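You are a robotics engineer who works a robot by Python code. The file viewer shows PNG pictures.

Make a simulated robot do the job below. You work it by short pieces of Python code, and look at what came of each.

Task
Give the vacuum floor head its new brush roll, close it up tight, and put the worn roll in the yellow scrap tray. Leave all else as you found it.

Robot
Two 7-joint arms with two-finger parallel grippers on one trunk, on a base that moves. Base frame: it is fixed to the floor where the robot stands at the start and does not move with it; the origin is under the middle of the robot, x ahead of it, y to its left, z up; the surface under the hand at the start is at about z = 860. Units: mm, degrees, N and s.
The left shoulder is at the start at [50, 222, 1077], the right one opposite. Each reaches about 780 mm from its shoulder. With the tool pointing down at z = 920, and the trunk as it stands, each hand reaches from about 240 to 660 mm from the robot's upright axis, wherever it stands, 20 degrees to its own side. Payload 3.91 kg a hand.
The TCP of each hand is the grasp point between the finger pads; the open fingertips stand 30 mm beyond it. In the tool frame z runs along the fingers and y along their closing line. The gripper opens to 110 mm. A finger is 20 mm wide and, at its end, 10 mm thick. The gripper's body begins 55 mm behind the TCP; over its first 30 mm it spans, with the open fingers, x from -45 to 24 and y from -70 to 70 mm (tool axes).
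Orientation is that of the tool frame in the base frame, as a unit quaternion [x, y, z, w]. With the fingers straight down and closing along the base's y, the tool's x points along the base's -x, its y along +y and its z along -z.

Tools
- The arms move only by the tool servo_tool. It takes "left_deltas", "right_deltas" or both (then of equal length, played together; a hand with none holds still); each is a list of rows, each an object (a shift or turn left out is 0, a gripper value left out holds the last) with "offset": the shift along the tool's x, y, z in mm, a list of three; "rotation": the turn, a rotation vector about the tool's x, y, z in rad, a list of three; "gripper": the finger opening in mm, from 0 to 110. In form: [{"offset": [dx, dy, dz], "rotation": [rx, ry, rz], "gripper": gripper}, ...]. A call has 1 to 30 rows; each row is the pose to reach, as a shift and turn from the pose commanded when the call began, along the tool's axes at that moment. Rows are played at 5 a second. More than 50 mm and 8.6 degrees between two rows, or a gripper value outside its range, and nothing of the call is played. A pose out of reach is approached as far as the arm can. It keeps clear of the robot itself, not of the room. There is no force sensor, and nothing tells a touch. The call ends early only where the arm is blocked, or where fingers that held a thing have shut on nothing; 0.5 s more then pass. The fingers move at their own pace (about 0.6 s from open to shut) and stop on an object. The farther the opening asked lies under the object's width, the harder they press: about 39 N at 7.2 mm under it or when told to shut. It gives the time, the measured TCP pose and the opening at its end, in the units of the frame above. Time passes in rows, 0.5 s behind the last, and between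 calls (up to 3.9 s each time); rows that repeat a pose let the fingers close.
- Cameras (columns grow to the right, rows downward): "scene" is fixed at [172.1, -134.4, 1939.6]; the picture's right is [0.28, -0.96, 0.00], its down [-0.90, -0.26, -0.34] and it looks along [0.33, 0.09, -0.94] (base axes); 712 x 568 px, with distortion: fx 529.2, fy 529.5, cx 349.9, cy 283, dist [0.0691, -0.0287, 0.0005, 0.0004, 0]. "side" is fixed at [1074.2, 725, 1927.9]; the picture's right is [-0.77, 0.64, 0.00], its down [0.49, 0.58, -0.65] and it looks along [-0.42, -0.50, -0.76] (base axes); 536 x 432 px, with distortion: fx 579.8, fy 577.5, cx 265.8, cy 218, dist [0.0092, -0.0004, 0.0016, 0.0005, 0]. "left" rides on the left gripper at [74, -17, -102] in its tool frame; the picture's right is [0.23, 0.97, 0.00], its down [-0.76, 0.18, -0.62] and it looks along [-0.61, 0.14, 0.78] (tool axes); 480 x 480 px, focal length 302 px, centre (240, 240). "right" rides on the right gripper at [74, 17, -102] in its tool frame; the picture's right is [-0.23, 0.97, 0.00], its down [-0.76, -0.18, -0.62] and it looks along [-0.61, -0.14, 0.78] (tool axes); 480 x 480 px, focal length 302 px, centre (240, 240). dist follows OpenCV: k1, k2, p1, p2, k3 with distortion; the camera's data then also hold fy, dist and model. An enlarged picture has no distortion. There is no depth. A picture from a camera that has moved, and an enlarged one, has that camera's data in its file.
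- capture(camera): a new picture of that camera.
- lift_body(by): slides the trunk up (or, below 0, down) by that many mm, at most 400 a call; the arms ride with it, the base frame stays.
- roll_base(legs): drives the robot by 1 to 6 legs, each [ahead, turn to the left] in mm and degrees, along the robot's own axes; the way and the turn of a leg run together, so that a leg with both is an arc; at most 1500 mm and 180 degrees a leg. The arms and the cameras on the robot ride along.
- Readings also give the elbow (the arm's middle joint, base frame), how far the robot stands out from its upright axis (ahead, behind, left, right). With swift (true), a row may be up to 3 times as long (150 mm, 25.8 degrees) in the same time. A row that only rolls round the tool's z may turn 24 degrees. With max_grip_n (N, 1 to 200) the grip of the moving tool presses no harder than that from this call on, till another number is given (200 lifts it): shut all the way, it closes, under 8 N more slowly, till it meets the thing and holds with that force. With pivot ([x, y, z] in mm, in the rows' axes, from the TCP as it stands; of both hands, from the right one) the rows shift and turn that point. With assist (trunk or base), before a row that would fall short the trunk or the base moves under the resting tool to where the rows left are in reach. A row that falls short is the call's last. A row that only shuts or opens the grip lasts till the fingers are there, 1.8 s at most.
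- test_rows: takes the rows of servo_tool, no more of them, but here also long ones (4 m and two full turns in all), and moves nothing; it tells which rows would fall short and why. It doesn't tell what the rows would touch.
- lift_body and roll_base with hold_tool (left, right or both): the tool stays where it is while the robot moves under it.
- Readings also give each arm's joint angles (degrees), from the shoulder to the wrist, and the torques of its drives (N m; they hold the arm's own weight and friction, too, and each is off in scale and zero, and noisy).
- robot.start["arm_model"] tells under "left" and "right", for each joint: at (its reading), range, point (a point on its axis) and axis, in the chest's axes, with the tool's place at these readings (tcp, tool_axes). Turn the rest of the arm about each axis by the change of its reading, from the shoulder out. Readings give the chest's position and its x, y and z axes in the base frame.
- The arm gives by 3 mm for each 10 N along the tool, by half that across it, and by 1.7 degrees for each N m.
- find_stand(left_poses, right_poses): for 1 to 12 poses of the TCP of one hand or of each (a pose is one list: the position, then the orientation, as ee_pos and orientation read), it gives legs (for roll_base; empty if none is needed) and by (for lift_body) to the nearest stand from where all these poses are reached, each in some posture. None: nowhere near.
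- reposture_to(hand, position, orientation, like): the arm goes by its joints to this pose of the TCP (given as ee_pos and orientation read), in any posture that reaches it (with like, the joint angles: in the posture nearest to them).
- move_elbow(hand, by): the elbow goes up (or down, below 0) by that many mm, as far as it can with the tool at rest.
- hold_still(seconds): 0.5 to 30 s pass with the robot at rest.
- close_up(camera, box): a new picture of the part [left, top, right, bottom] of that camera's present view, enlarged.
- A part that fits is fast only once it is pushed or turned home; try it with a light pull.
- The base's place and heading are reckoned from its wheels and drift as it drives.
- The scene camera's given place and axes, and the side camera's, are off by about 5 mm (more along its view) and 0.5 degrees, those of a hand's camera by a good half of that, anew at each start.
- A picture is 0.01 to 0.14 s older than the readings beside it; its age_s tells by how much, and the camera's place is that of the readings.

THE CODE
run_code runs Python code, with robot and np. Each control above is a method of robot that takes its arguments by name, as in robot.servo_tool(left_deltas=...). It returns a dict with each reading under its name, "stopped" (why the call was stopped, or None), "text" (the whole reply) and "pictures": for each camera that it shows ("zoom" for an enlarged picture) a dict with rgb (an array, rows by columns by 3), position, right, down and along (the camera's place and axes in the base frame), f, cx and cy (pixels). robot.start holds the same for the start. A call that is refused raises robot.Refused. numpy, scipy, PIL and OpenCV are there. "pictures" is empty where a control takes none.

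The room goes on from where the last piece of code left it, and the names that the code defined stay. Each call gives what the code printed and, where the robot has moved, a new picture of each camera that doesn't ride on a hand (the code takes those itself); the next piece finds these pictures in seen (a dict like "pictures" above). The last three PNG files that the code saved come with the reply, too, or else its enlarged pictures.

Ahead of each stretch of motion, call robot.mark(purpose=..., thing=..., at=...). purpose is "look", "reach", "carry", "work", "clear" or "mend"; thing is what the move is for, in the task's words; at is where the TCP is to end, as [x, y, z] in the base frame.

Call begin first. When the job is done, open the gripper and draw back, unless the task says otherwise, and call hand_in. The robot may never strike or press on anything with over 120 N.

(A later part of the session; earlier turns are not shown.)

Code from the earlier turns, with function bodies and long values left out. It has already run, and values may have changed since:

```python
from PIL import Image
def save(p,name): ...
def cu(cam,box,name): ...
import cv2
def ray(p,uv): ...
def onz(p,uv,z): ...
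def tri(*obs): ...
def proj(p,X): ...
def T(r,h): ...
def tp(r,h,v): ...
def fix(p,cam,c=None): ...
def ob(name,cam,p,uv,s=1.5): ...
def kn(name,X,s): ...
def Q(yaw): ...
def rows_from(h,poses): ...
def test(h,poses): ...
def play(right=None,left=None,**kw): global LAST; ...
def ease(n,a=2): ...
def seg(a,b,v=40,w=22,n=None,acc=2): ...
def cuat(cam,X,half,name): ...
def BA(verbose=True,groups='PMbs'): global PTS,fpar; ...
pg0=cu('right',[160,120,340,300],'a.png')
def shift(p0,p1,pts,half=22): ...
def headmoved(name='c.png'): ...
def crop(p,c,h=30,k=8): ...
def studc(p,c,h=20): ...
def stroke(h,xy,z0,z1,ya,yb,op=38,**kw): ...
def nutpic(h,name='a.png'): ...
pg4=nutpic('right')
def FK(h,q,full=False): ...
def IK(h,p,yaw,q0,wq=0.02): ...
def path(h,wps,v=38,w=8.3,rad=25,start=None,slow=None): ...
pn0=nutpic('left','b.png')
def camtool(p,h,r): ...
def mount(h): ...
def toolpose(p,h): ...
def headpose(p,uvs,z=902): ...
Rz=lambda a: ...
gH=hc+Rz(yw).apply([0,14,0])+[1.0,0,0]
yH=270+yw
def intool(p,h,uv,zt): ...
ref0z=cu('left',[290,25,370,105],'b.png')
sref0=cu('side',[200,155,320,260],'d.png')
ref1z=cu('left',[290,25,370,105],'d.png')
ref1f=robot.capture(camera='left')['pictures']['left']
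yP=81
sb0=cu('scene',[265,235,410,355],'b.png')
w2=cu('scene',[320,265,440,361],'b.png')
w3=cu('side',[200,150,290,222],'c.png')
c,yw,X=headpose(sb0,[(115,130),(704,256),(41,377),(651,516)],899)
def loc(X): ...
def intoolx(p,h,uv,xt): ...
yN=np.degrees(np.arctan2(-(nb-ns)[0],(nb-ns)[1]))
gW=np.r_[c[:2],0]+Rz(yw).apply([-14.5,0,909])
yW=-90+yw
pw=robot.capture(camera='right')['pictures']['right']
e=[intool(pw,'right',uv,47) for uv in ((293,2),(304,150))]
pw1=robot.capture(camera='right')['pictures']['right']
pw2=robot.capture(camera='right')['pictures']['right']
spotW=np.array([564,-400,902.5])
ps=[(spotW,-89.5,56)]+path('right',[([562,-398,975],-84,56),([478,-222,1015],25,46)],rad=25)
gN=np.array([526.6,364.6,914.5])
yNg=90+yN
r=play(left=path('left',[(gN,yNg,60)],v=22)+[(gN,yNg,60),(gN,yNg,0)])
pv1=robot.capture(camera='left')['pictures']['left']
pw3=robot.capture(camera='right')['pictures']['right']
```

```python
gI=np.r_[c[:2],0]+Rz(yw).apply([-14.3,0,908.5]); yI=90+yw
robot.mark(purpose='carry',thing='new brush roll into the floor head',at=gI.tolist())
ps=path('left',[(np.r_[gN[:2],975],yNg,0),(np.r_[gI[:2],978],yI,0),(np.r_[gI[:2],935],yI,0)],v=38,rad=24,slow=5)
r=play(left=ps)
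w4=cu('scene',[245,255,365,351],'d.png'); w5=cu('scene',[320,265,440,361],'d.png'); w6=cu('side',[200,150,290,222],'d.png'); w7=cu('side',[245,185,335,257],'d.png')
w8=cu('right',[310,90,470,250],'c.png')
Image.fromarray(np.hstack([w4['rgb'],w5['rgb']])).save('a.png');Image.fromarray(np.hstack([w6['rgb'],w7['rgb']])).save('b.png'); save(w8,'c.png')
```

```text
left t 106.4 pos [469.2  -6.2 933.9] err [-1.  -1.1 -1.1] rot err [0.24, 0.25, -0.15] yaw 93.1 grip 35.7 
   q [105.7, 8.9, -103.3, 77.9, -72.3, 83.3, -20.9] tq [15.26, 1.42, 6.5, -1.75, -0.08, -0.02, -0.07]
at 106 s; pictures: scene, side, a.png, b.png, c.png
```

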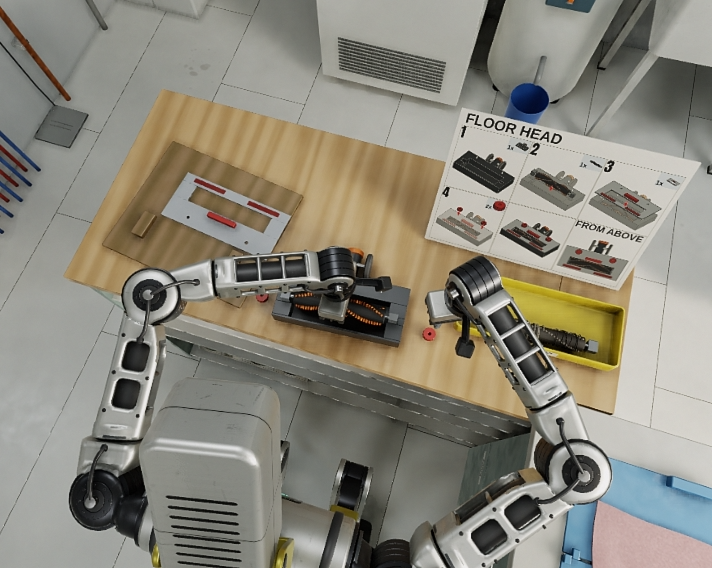

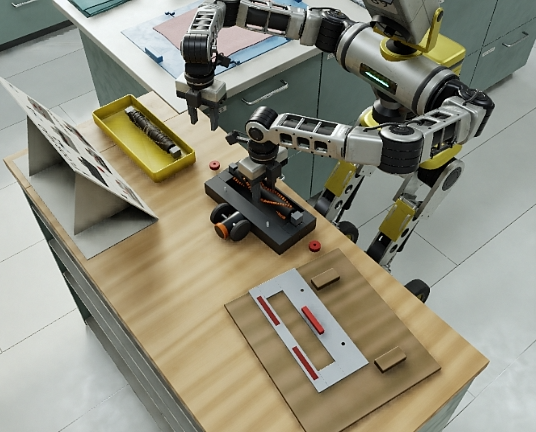

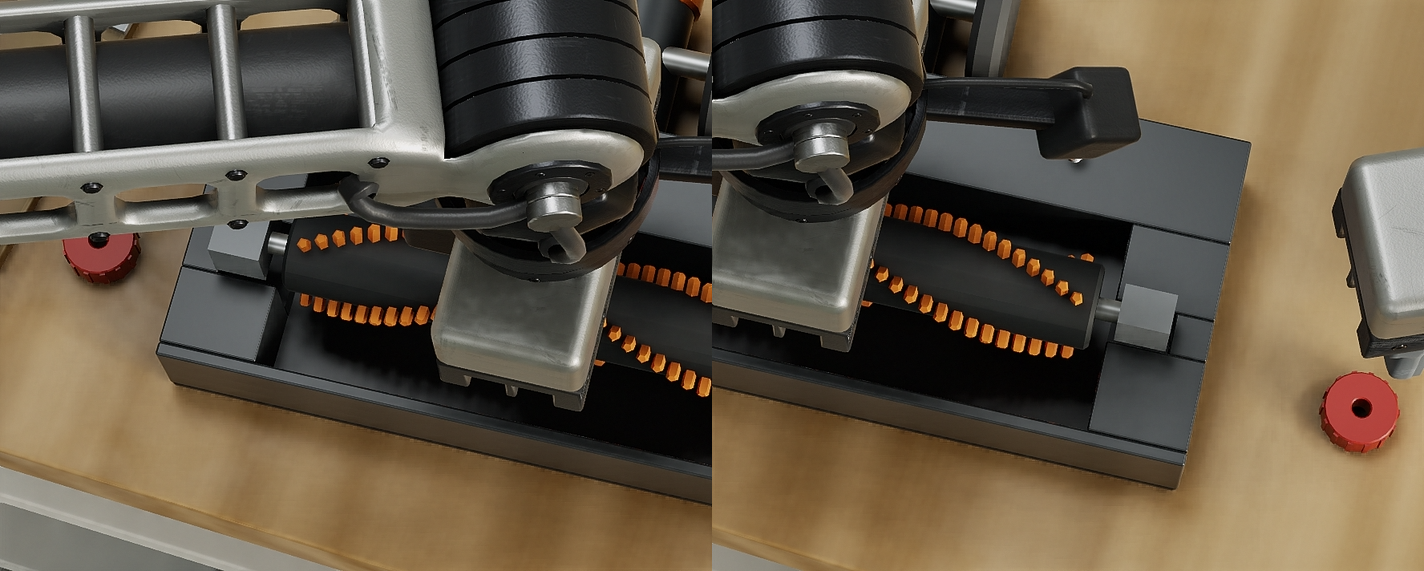

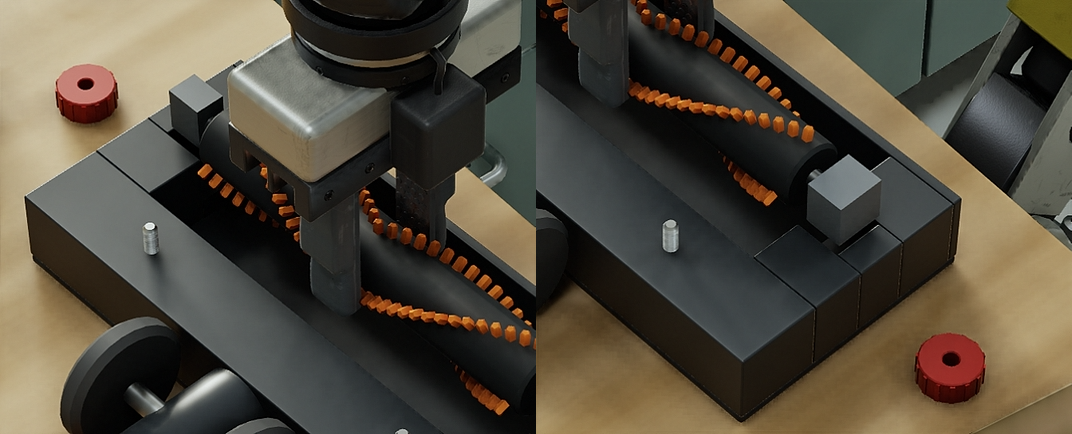

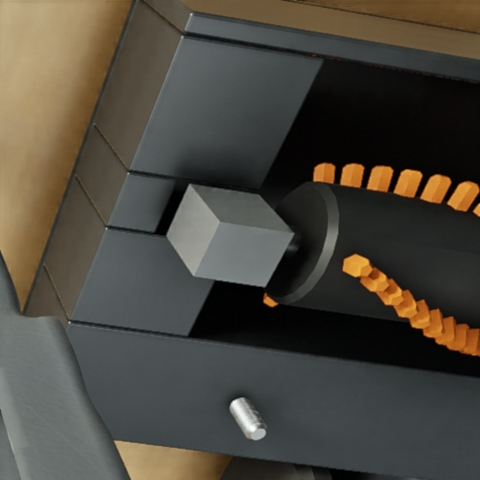

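```python
def view(items,name,k=4,h=60,gam=0.6):
    out=[]
    for p,cc in items:
        a=p['rgb'][cc[1]-h:cc[1]+h,cc[0]-h:cc[0]+h]; a=(255*(a/255.)**gam).astype(np.uint8); out.append(cv2.resize(a,None,fx=k,fy=k,interpolation=cv2.INTER_CUBIC))
    Image.fromarray(np.hstack(out)).save(name)
    return lambda u,v:(items[int(u//(2*h*k))][1][0]-h+(u%(2*h*k)+.5)/k-.5,items[int(u//(2*h*k))][1][1]-h+(v+.5)/k-.5)
va=view([(w4,(238,255)),(w5,(435,320))],'a.png')
vb=view([(w6,(195,115)),(w7,(310,212))],'b.png')
vc=view([(w8,(205,232))],'c.png',h=110)
```

```text
at 106 s; pictures: a.png, b.png, c.png
```

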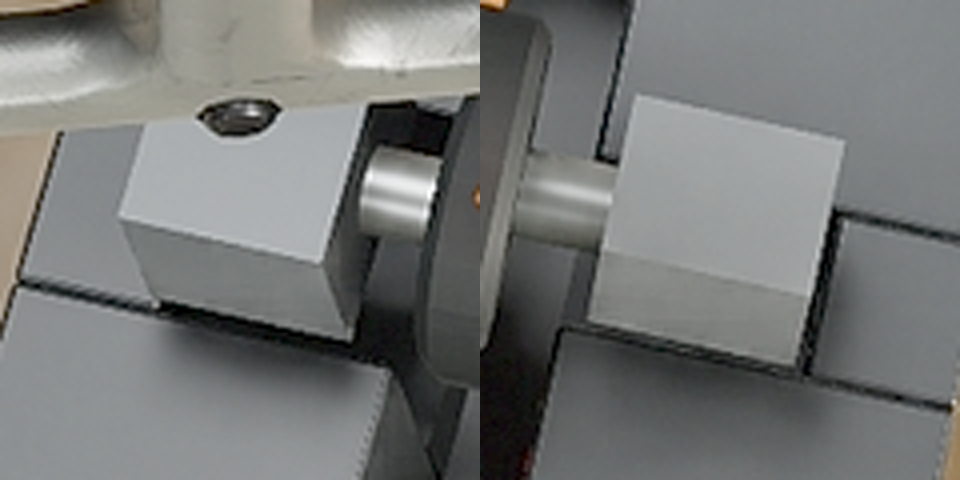

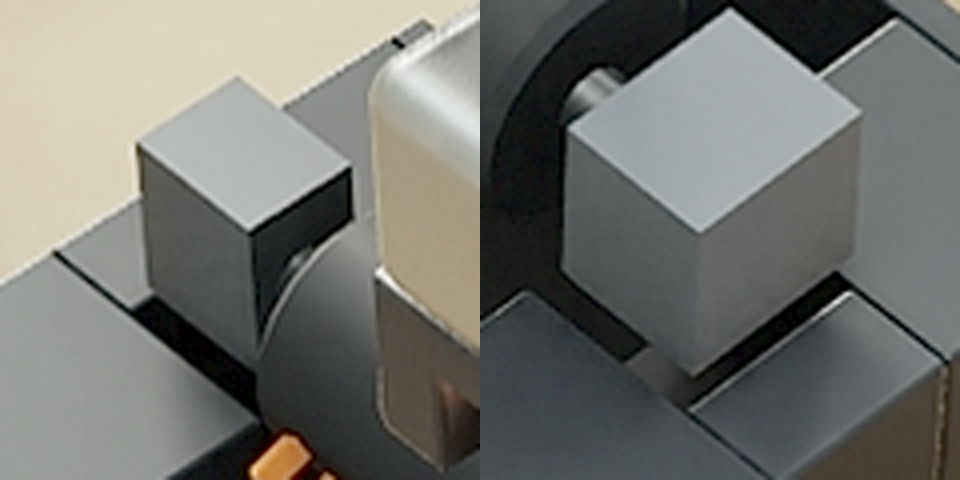

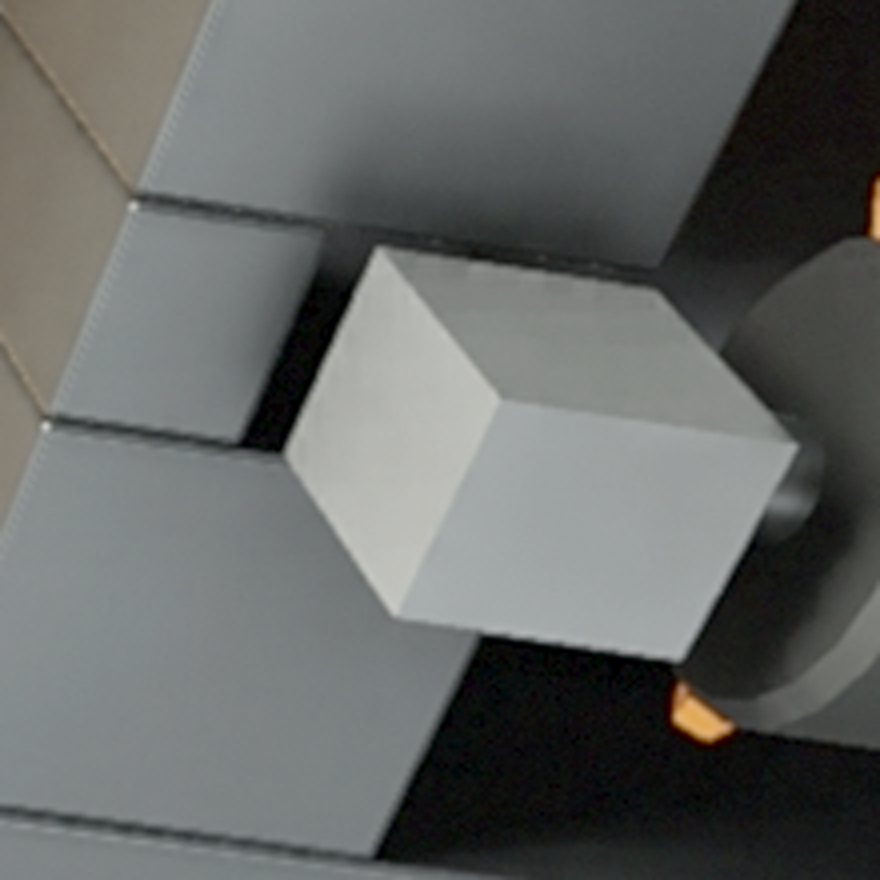

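```python
np.set_printoptions(precision=2)
def rel(p,cam,blk,pk,h): f=fix(p,cam); return (loc(onz(f,blk,899+h))-loc(onz(f,pk,899)))[:2]
print('pocket widths',rel(w5,'scene',va(843,215),va(808,376),0),rel(w7,'side',vb(690,408),vb(850,288),0),rel(w8,'right',vc(238,447),vc(328,226),0))
print('block widths',rel(w7,'side',vb(694,376),vb(852,258),0),rel(w8,'right',vc(285,456),vc(380,244),0))
for h in (3,3.5,4,4.5):
    print(h,'BIG scene near-outer',rel(w4,'scene',va(158,299),va(156,312),h),'side near-outer',rel(w7,'side',vb(852,258),vb(850,288),h),'far-outer',rel(w7,'side',vb(694,376),vb(690,408),h))
    print('   SMALL scene near-outer',rel(w5,'scene',va(797,364),va(808,376),h),'right near',rel(w8,'right',vc(380,244),vc(328,226),h),'right far',rel(w8,'right',vc(285,456),vc(238,447),h),'side far',rel(w6,'side',vb(150,287),vb(130,312),h))
```

```text
pocket widths [14.77 -0.05] [22.15  0.14] [14.94  0.29]
block widths [21.89  0.11] [14.46 -0.13]
3 BIG scene near-outer [ 0.35 -0.52] side near-outer [-0.95 -0.88] far-outer [-1.28 -0.91]
   SMALL scene near-outer [-0.03  1.16] right near [-0.39  2.18] right far [-1.07  1.76] side far [-2.1   0.99]
3.5 BIG scene near-outer [ 0.21 -0.63] side near-outer [-0.64 -0.6 ] far-outer [-0.97 -0.63]
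   SMALL scene near-outer [-0.17  1.16] right near [-0.56  1.93] right far [-1.27  1.51] side far [-1.79  1.39]
4 BIG scene near-outer [ 0.06 -0.74] side near-outer [-0.32 -0.32] far-outer [-0.66 -0.35]
   SMALL scene near-outer [-0.31  1.17] right near [-0.73  1.68] right far [-1.47  1.26] side far [-1.48  1.79]
4.5 BIG scene near-outer [-0.08 -0.85] side near-outer [ 0.   -0.04] far-outer [-0.35 -0.07]
   SMALL scene near-outer [-0.45  1.17] right near [-0.9   1.43] right far [-1.67  1.01] side far [-1.17  2.18]
at 106 s; pictures: none, as the robot has not moved
```

```python
gI=gI+Rz(yw).apply([0.7,-0.4,0]); yI+=0.14
r=play(left=[(np.r_[gI[:2],z],yI,0) for z in (934,932.5,930.5,928,926)])
def rollpics():
    a=cu('scene',[245,255,365,351],'c.png'); b=cu('scene',[320,265,440,361],'c.png'); d=cu('side',[200,150,290,222],'c.png'); e=cu('side',[245,185,335,257],'c.png'); g=cu('right',[310,90,470,250],'c.png')
    view([(a,(238,255)),(b,(435,320))],'a.png'); view([(d,(195,125)),(e,(310,222))],'b.png'); view([(g,(205,232))],'c.png',h=110,k=3)
    return a,b,d,e,g
rp=rollpics()
```

```text
left t 107.7 pos [470.5  -5.  925.7] err [-0.42  0.5  -0.3 ] rot err [0.24, 0.25, -0.29] yaw 93.2 grip 35.7 
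   q [104.8, 8.8, -103.7, 77.9, -73.0, 82.5, -20.9] tq [15.02, 0.85, 6.47, -2.31, -0.13, -0.01, -0.11]
at 108 s; pictures: scene, side, a.png, b.png, c.png
```

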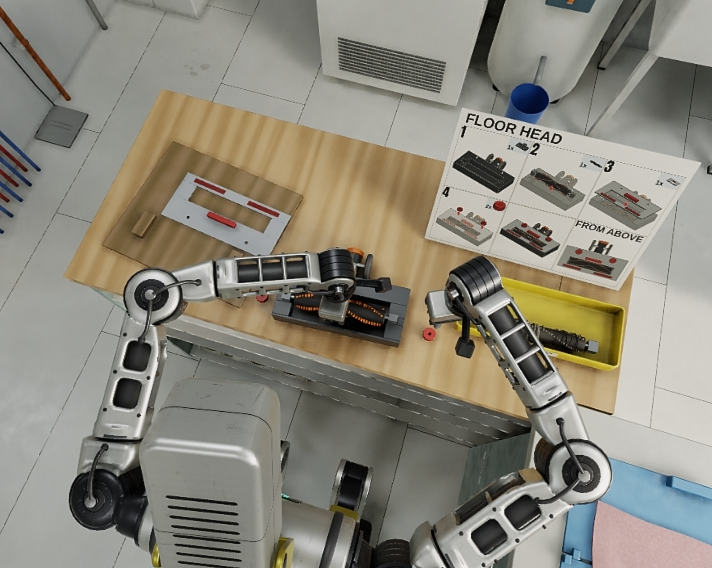

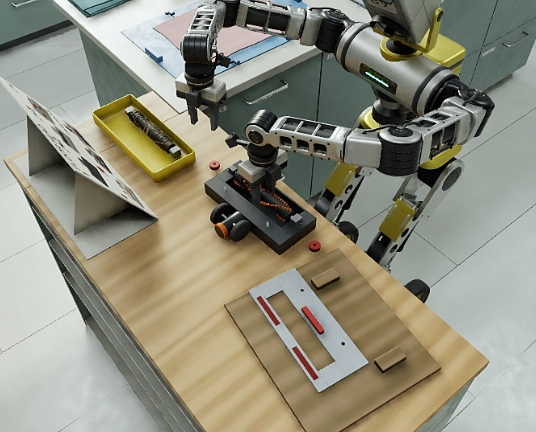

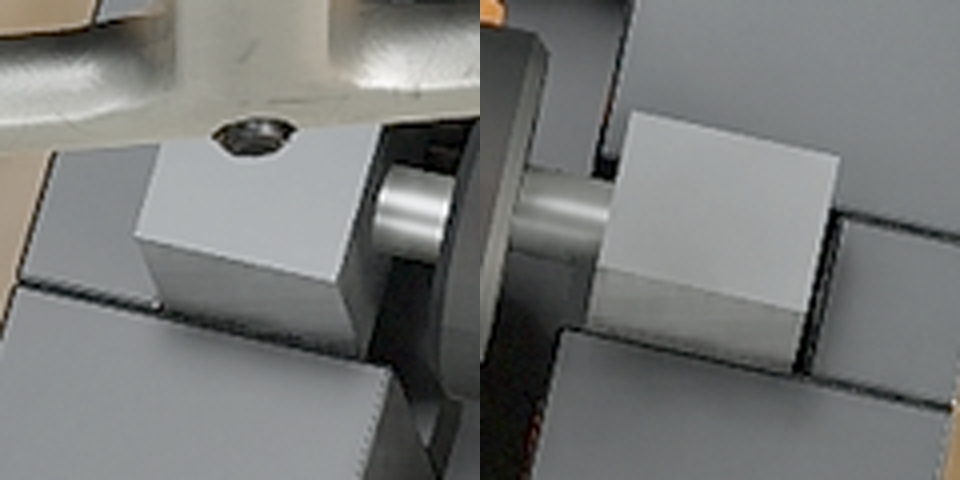

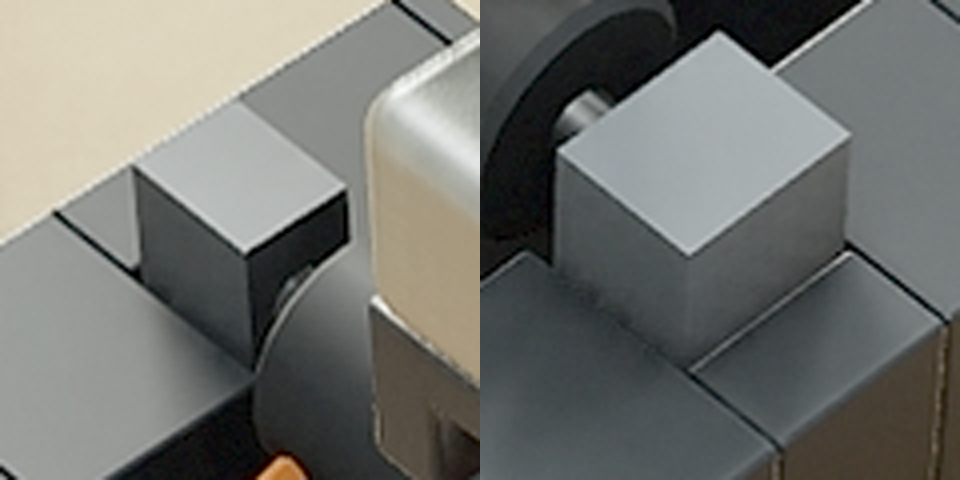

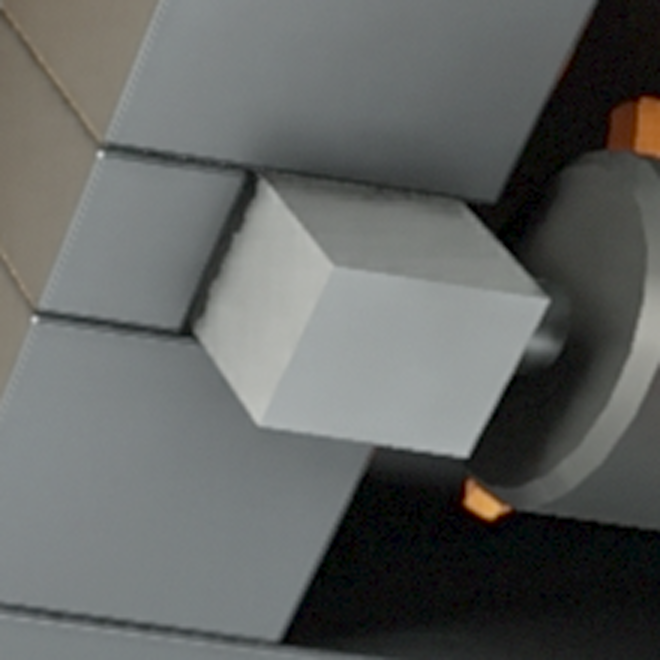

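```python
robot.mark(purpose='work',thing='press the new brush roll home',at=np.r_[gI[:2],905.5].tolist())
r=play(left=[(np.r_[gI[:2],z],yI,0) for z in (923,918,913,909.5,907,905.5)])
rp=rollpics()
```

```text
left t 109.2 pos [470.6  -4.8 909. ] err [-0.32  0.7   3.5 ] rot err [0.08, 0.08, -0.2] yaw 93.2 grip 35.7 
   q [103.1, 8.7, -104.7, 78.3, -74.5, 80.7, -20.4] tq [12.81, 0.95, 4.73, -1.15, -0.14, -0.42, -0.01]
at 109 s; pictures: scene, side, a.png, b.png, c.png
```

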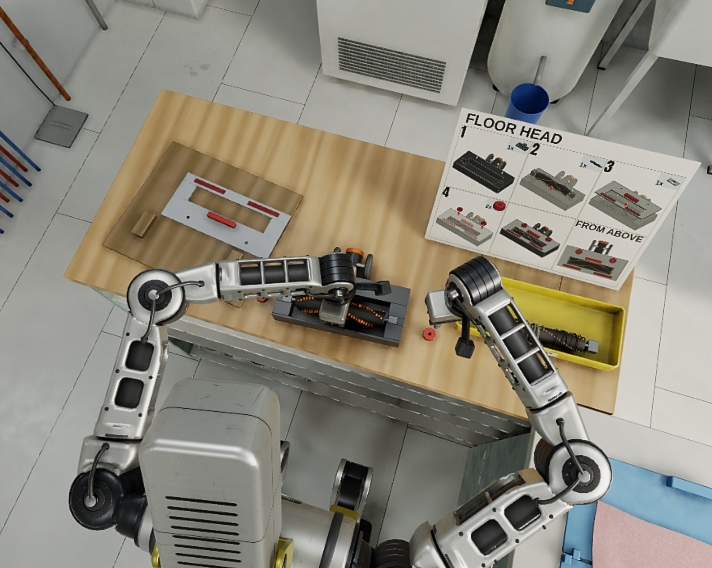

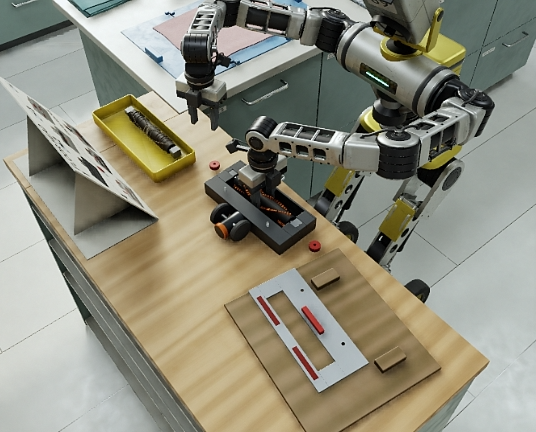

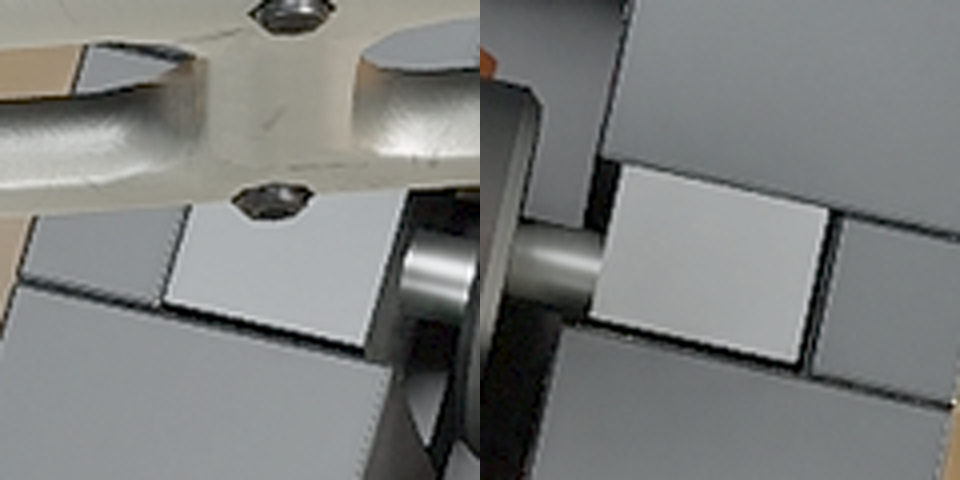

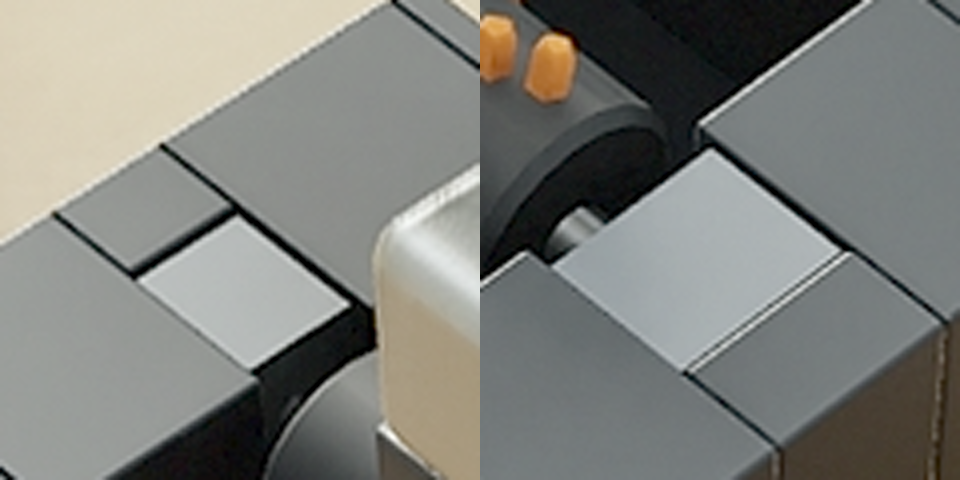

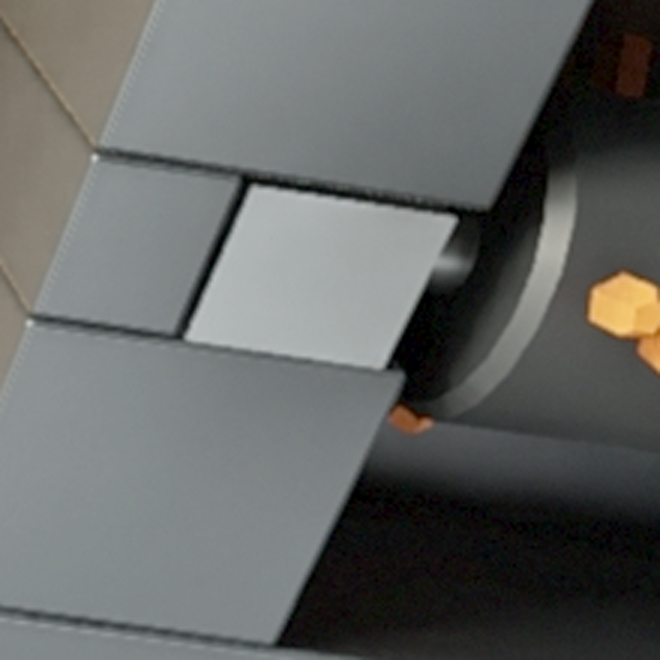

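```python
print('small end vs worn (px)',shift(w3,rp[2],[(172,135),(193,121)],8),shift(w2,rp[1],[(461,312),(456,350)],8))
robot.mark(purpose='clear',thing='new brush roll',at=np.r_[gI[:2],975].tolist())
a=(np.r_[gI[:2],908.5],yI,44)
gP=np.array([600,298,900.6])
ps=[a]+path('left',[(np.r_[gI[:2],978],yI,44),([600,298,965],yP,36),(gP,yP,36)],start=a,v=40,rad=24,slow=4)
robot.mark(purpose='reach',thing='handle of the sole plate',at=gP.tolist())
r=play(left=ps+[(gP,yP,36),(gP,yP,0)])
pk4=robot.capture(camera='left')['pictures']['left']; print(shift(ref1f,pk4,[(108,129),(243,153)],8)); save(pk4,'a.png')
sb3=cu('scene',[265,235,410,355],'b.png'); print(shift(sb0,sb3,[(115,130),(704,256),(41,377),(651,516),(230,184),(564,256)],8)*.42)
z4=cu('left',[290,25,370,105],'c.png')
```

```text
small end vs worn (px) [[ 0.02 -0.27]
 [-0.03 -0.3 ]] [[0.25 0.39]
 [0.21 0.27]]
left t 113.3 pos [599.6 297.  902.7] err [-0.4 -1.   2.1] rot err [-0.09, -0.07, 0.08] yaw 81 grip 11.1 
   q [97.0, 29.7, -104.0, 45.7, -78.2, 86.8, -84.0] tq [15.37, -0.16, 4.11, -0.72, 0.03, 0.02, -0.06]
[[-0.86  3.77]
 [15.11  4.57]]
[[-0.03 -0.03]
 [-0.08  0.06]
 [-0.07 -0.02]
 [-1.89 -0.43]
 [-0.02  0.  ]
 [-0.02  0.04]]
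at 113 s; pictures: scene, side, a.png, b.png, c.png
```

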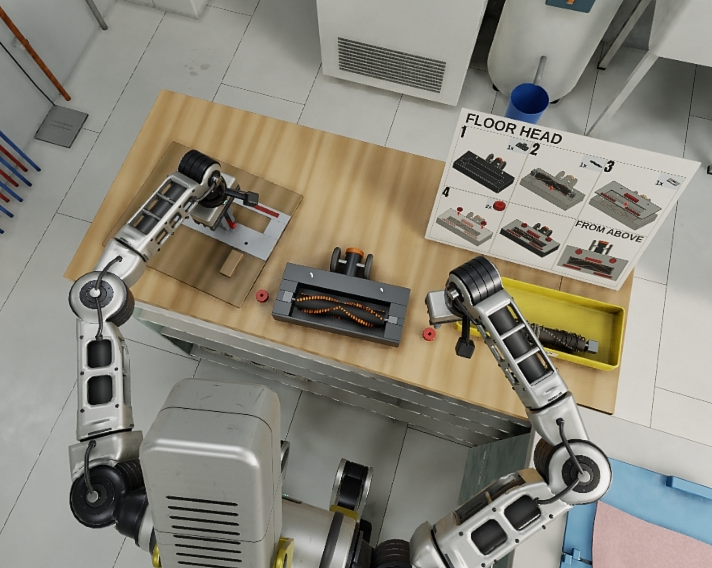

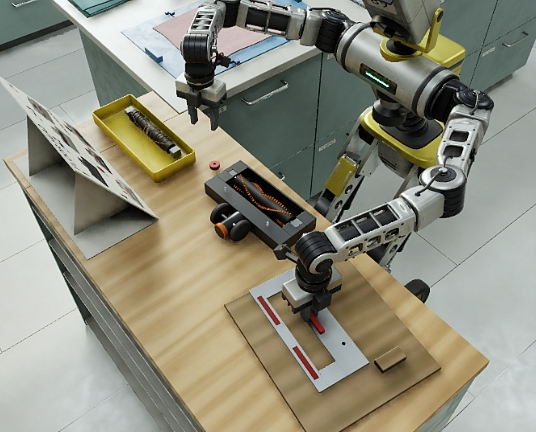

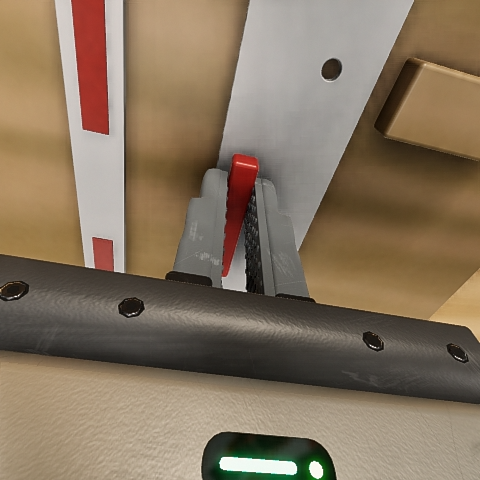

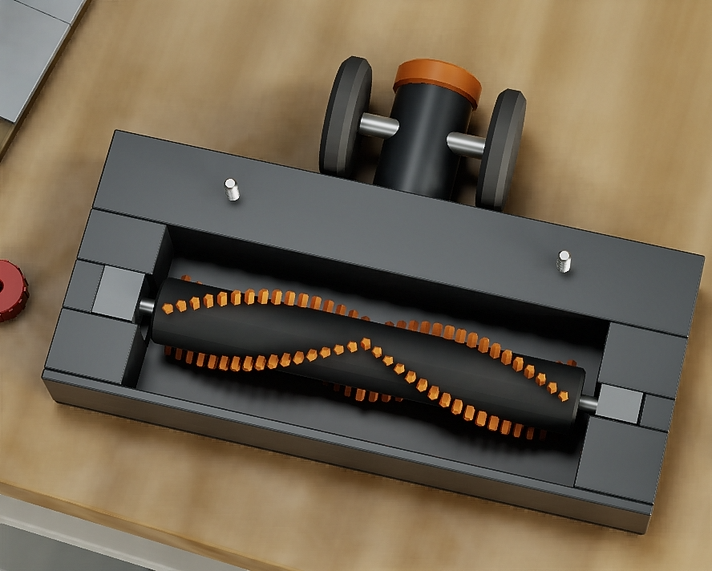

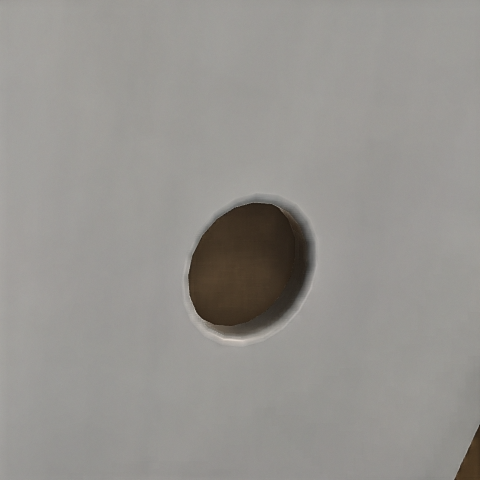

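```python
h0=intool(ref1z,'left',(255,246),32); h1=intool(z4,'left',(250,269),32); s0_=intool(ref0z,'left',(281,277),21.5); s1_=intool(ref1z,'left',(210,232),42.5); print(h0,h1,s0_,s1_)
d=((s0_+s1_)/2-h1)*[1,1,0]; gH2=gH+Q(yH).apply(d); print(d,gH2)
robot.mark(purpose='carry',thing='sole plate onto the floor head',at=gH2.tolist())
wp=[([600,298,972],yP+4,0),(np.r_[gH2[:2],975],yH-3,0),(gH2+[0,0,17],yH,0)]
ps=path('left',wp,w=8.5,rad=20,slow=4); print(len(ps))
r=play(left=ps)
def platepics():
    a=cu('left',[290,25,370,105],'a.png'); b=cu('right',[355,190,435,270],'a.png')
    Image.fromarray(np.hstack([a['rgb'],b['rgb']])).save('a.png')
    d=cu('side',[200,155,320,260],'b.png'); e=cu('scene',[265,235,410,355],'c.png'); return a,b,d,e
pp=platepics()
```

```text
[62.5  23.21 32.  ] [61.22 23.43 32.  ] [62.18 22.25 21.5 ] [61.75 22.97 42.5 ]
[ 0.75 -0.82  0.  ] [501.28  11.28 933.2 ]
28
left t 119.3 pos [501.9  11.8 949.1] err [ 0.62  0.52 -1.1 ] rot err [0.08, -0.08, 0.07] yaw 273.1 grip 11.1 
   q [114.3, 5.6, -117.0, 70.2, -58.4, 77.6, 148.4] tq [15.55, 1.26, 5.5, -2.97, -0.08, 0.0, -0.1]
at 119 s; pictures: scene, side, a.png, b.png, c.png
```

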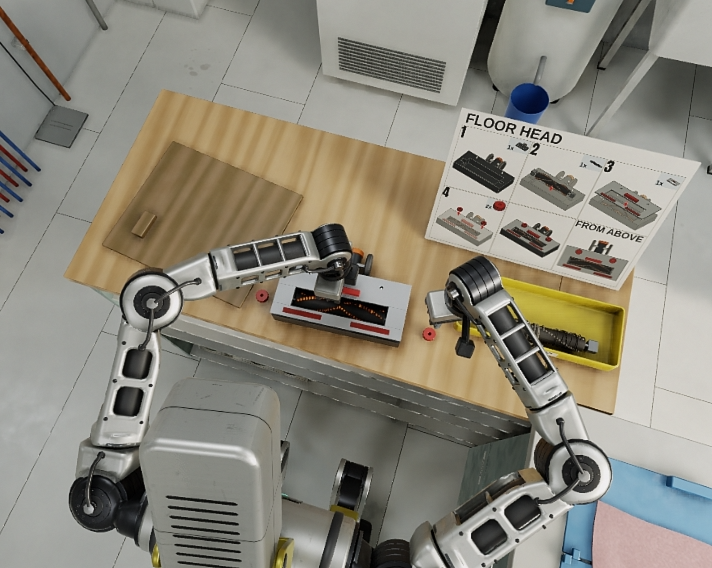

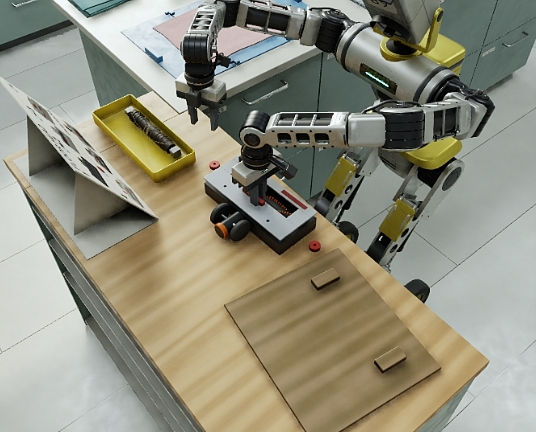

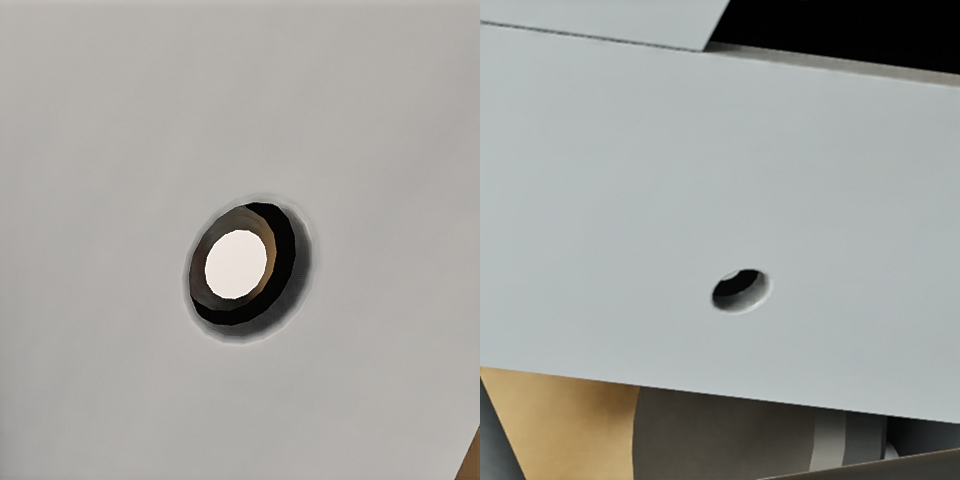

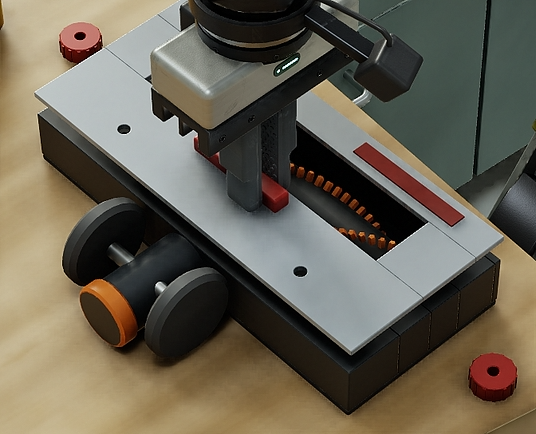

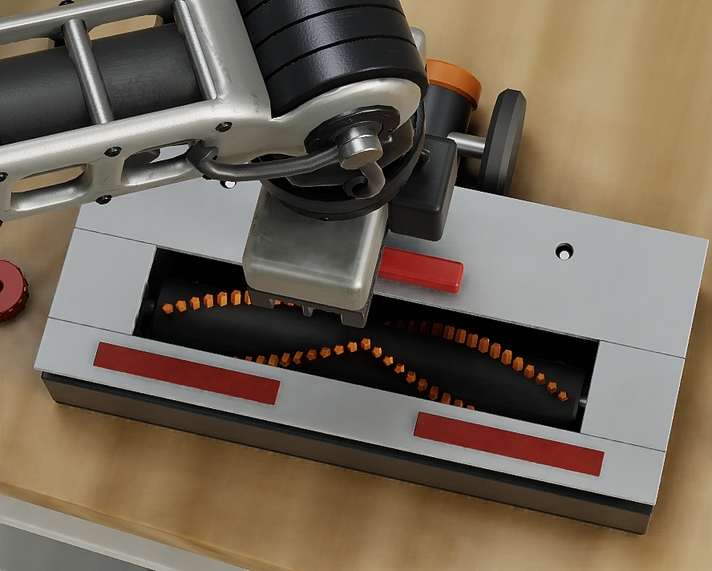

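```python
dl=intool(pp[0],'left',(235,264),38.5)-intool(pp[0],'left',(250,269),32)
f=fix(pp[3],'scene'); dr=onz(f,(564.5,256),912.5)-onz(f,(564,251.5),919); print(dl,dr)
assert np.abs(dl[:2]).max()<1 and np.abs(dr[:2]).max()<1
r=play(left=[(gH2+[0,0,z],yH,0) for z in (15.5,13,10,6,2,-0.5,-1.5)])
pp=platepics()
print(shift(sref0,pp[2],[(41,110),(348,372),(500,258)],7))
```

```text
[-0.53  0.84  6.5 ] [ 0.34 -0.39 -6.5 ]
left t 120.9 pos [501.2  11.3 934.9] err [-0.08  0.02  3.2 ] rot err [-0.0, -0.0, -0.02] yaw 273.1 grip 11.1 
   q [112.9, 5.7, -117.7, 70.9, -59.3, 75.8, 148.7] tq [13.29, 1.1, 4.33, -2.57, -0.08, 0.02, -0.06]
[[ 0.58 -1.01]
 [ 1.87 -1.39]
 [ 0.32 -0.79]]
at 121 s; pictures: scene, side, a.png, b.png, c.png
```

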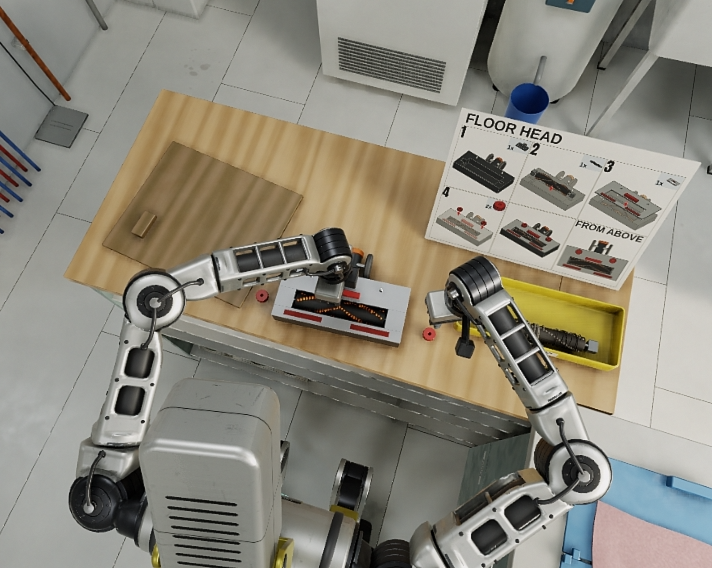

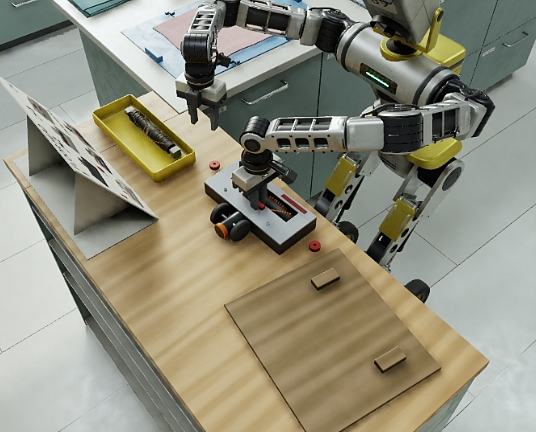

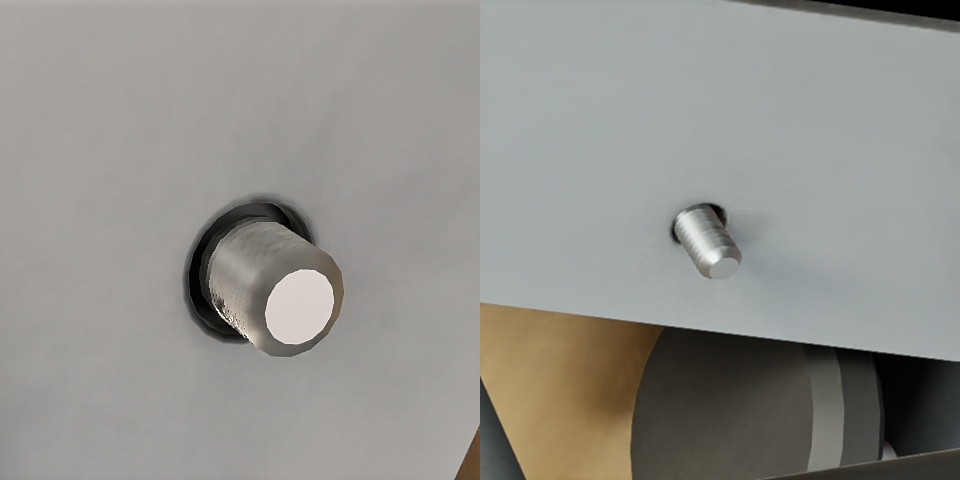

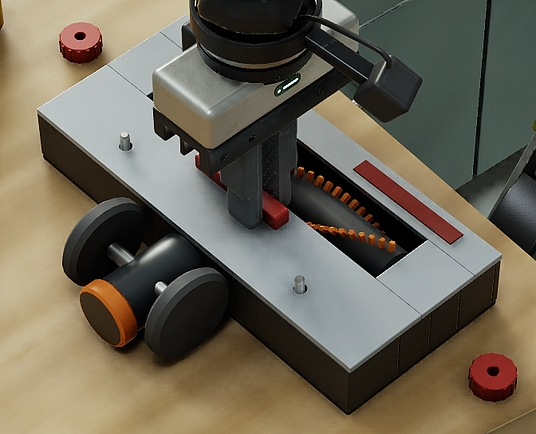

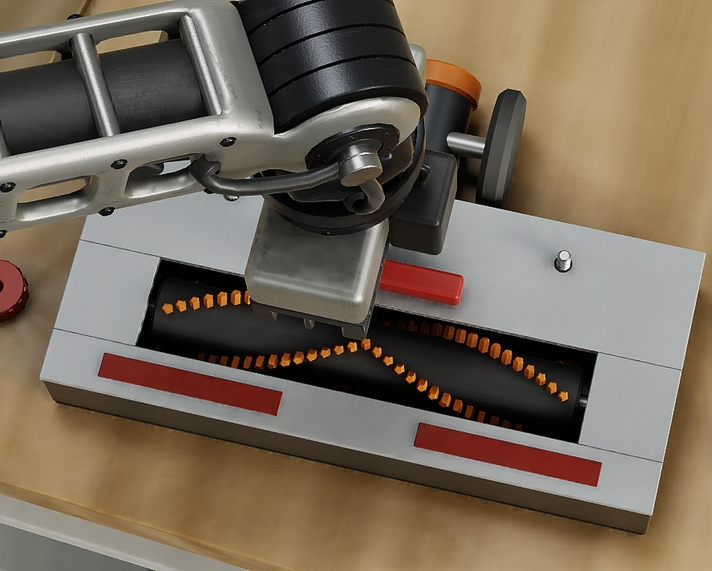

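```python
print([intool(pn0,'left',uv,20) for uv in ((230,245),(237,219),(238,214),(233.5,235))])
print([intool(pg4,'right',uv,20.5) for uv in ((234,233),(234,228))],intool(pg0,'right',(222,240),20.5))
sL=gH2+Q(yH).apply(intool(pp[0],'left',(299,306),21.5)); print('stud L',sL)
robot.mark(purpose='clear',thing='sole plate',at=[501,11,970])
a=(gH2,yH,40); gnL=np.array([460.0,166.7,892.0])
ps=[a]+path('left',[(np.r_[gH2[:2],972],yH,40),([460,166.7,968],275,40),(gnL,275,40)],start=a,slow=4)
robot.mark(purpose='reach',thing='left thumb nut',at=gnL.tolist())
r=play(left=ps+[(gnL,275,40),(gnL,275,0)])
q0=nutpic('left','a.png'); cu('left',[140,120,320,300],'b.png'); sd3=cu('scene',[265,235,410,355],'c.png')
```

```text
[array([-1.75, -0.7 , 20.  ]), array([ 0.69, -0.69, 20.  ]), array([ 1.14, -0.72, 20.  ]), array([-0.8 , -0.64, 20.  ])]
[array([ 1.3 , -0.18, 20.5 ]), array([ 1.76, -0.08, 20.5 ])] [-0.58  0.01 20.5 ]
stud L [521.91  73.47 911.7 ]
left t 124.0 pos [461.9 167.4 892.5] err [1.9 0.7 0.5] rot err [-0.0, -0.0, -0.22] yaw 275 grip 24.6 
   q [117.0, 33.2, -126.3, 97.9, -69.0, 68.0, 148.1] tq [13.52, -0.98, 5.9, -2.2, -0.04, 0.07, -0.07]
at 124 s; pictures: scene, side, a.png, b.png, c.png
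```

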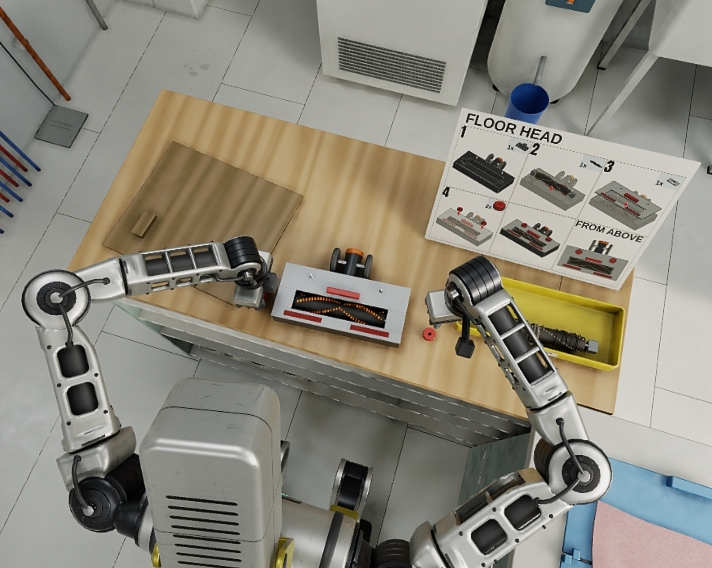

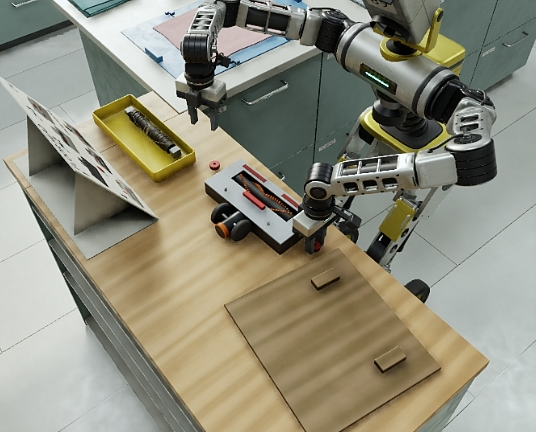

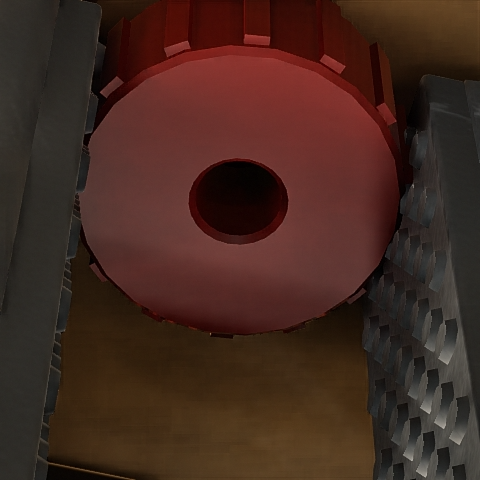

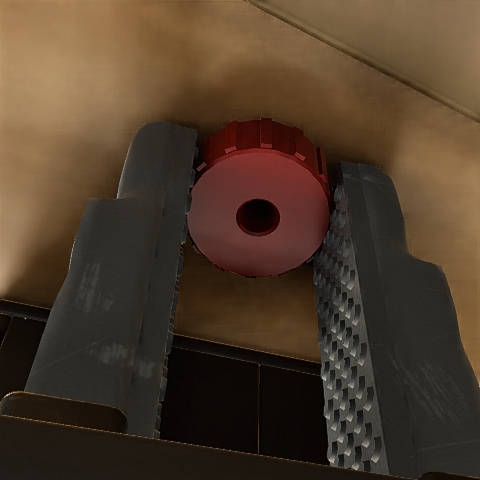

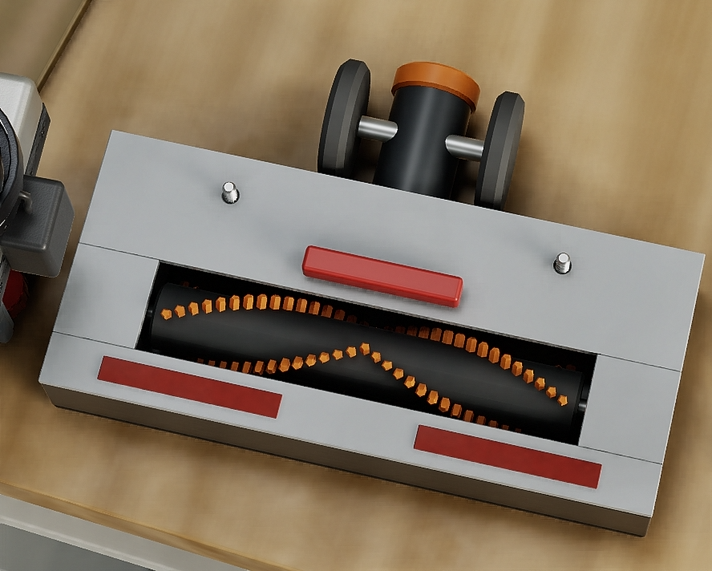

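```python
eL=intool(q0,'left',(239,201),20)*[1,1,0]; print(eL)
f=fix(sd3,'scene'); dS=onz(f,(228,187),912.5)-onz(f,(230,183.5),912.5); sL=sL+dS; print(sL)
tL=sL-Q(275).apply(eL)
robot.mark(purpose='carry',thing='left thumb nut onto its stud',at=[tL[0],tL[1],936])
r=play(left=path('left',[([460,166.7,975],275,0),(np.r_[tL[:2],976],275,0)],rad=30))
q1=cu('left',[215,110,295,190],'a.png'); q1b=nutpic('left','b.png')
```

```text
[ 2.3 -0.9  0. ]
[520.1   73.81 911.7 ]
left t 126.1 pos [521.   72.3 973.9] err [-0.2   0.69 -2.1 ] rot err [-0.0, -0.0, -0.22] yaw 275.0 grip 24.6 
   q [116.2, 13.3, -117.0, 70.0, -58.7, 81.4, 142.8] tq [16.19, 0.98, 5.38, -2.78, -0.1, -0.05, -0.01]
at 126 s; pictures: scene, side, a.png, b.png
```

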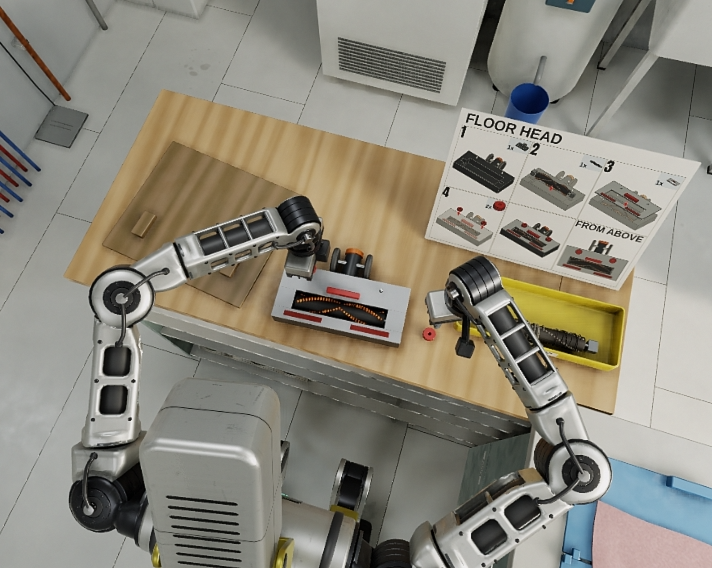

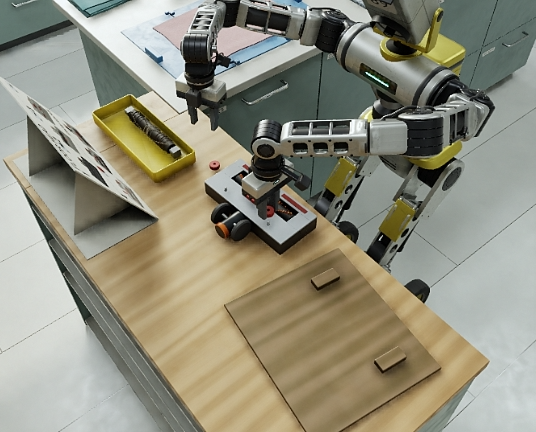

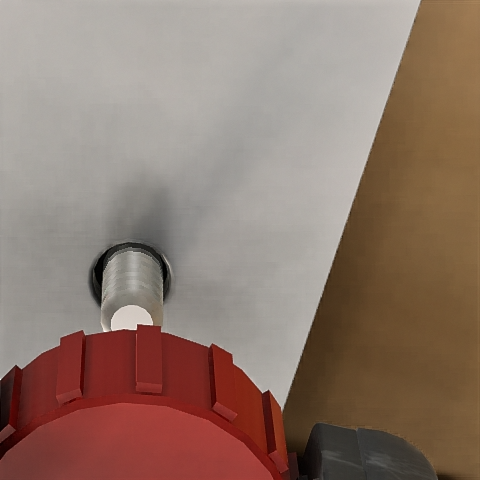

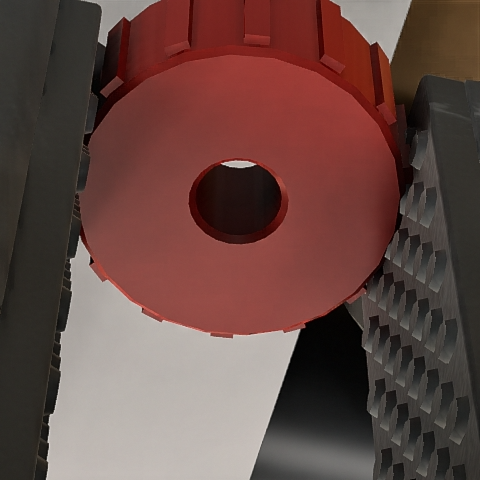

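```python
st=intool(q1,'left',(131.5,323),63.8); d=(st-eL)*[1,1,0]; print(st,d)
tL=tL+Q(275).apply(d*0.75); sL=tL+Q(275).apply(eL); print(tL)
r=play(left=[(np.r_[tL[:2],z],275,0) for z in (971,961,952,947,944,941.5,939)])
q2=nutpic('left','a.png'); q2s=cu('side',[225,185,315,257],'b.png'); sd4=cu('scene',[265,235,410,355],'c.png')
```

```text
[ 1.27 -0.76 63.8 ] [-1.02  0.14  0.  ]
[521.37  70.85 911.7 ]
left t 127.7 pos [521.   70.2 944.7] err [-0.37 -0.65  5.7 ] rot err [0.08, 0.08, -0.06] yaw 275 grip 24.6 
   q [113.4, 13.2, -118.3, 71.3, -60.6, 77.9, 144.0] tq [11.83, -0.59, 4.01, -1.96, -0.07, -0.61, -0.03]
at 128 s; pictures: scene, side, a.png, b.png, c.png
```

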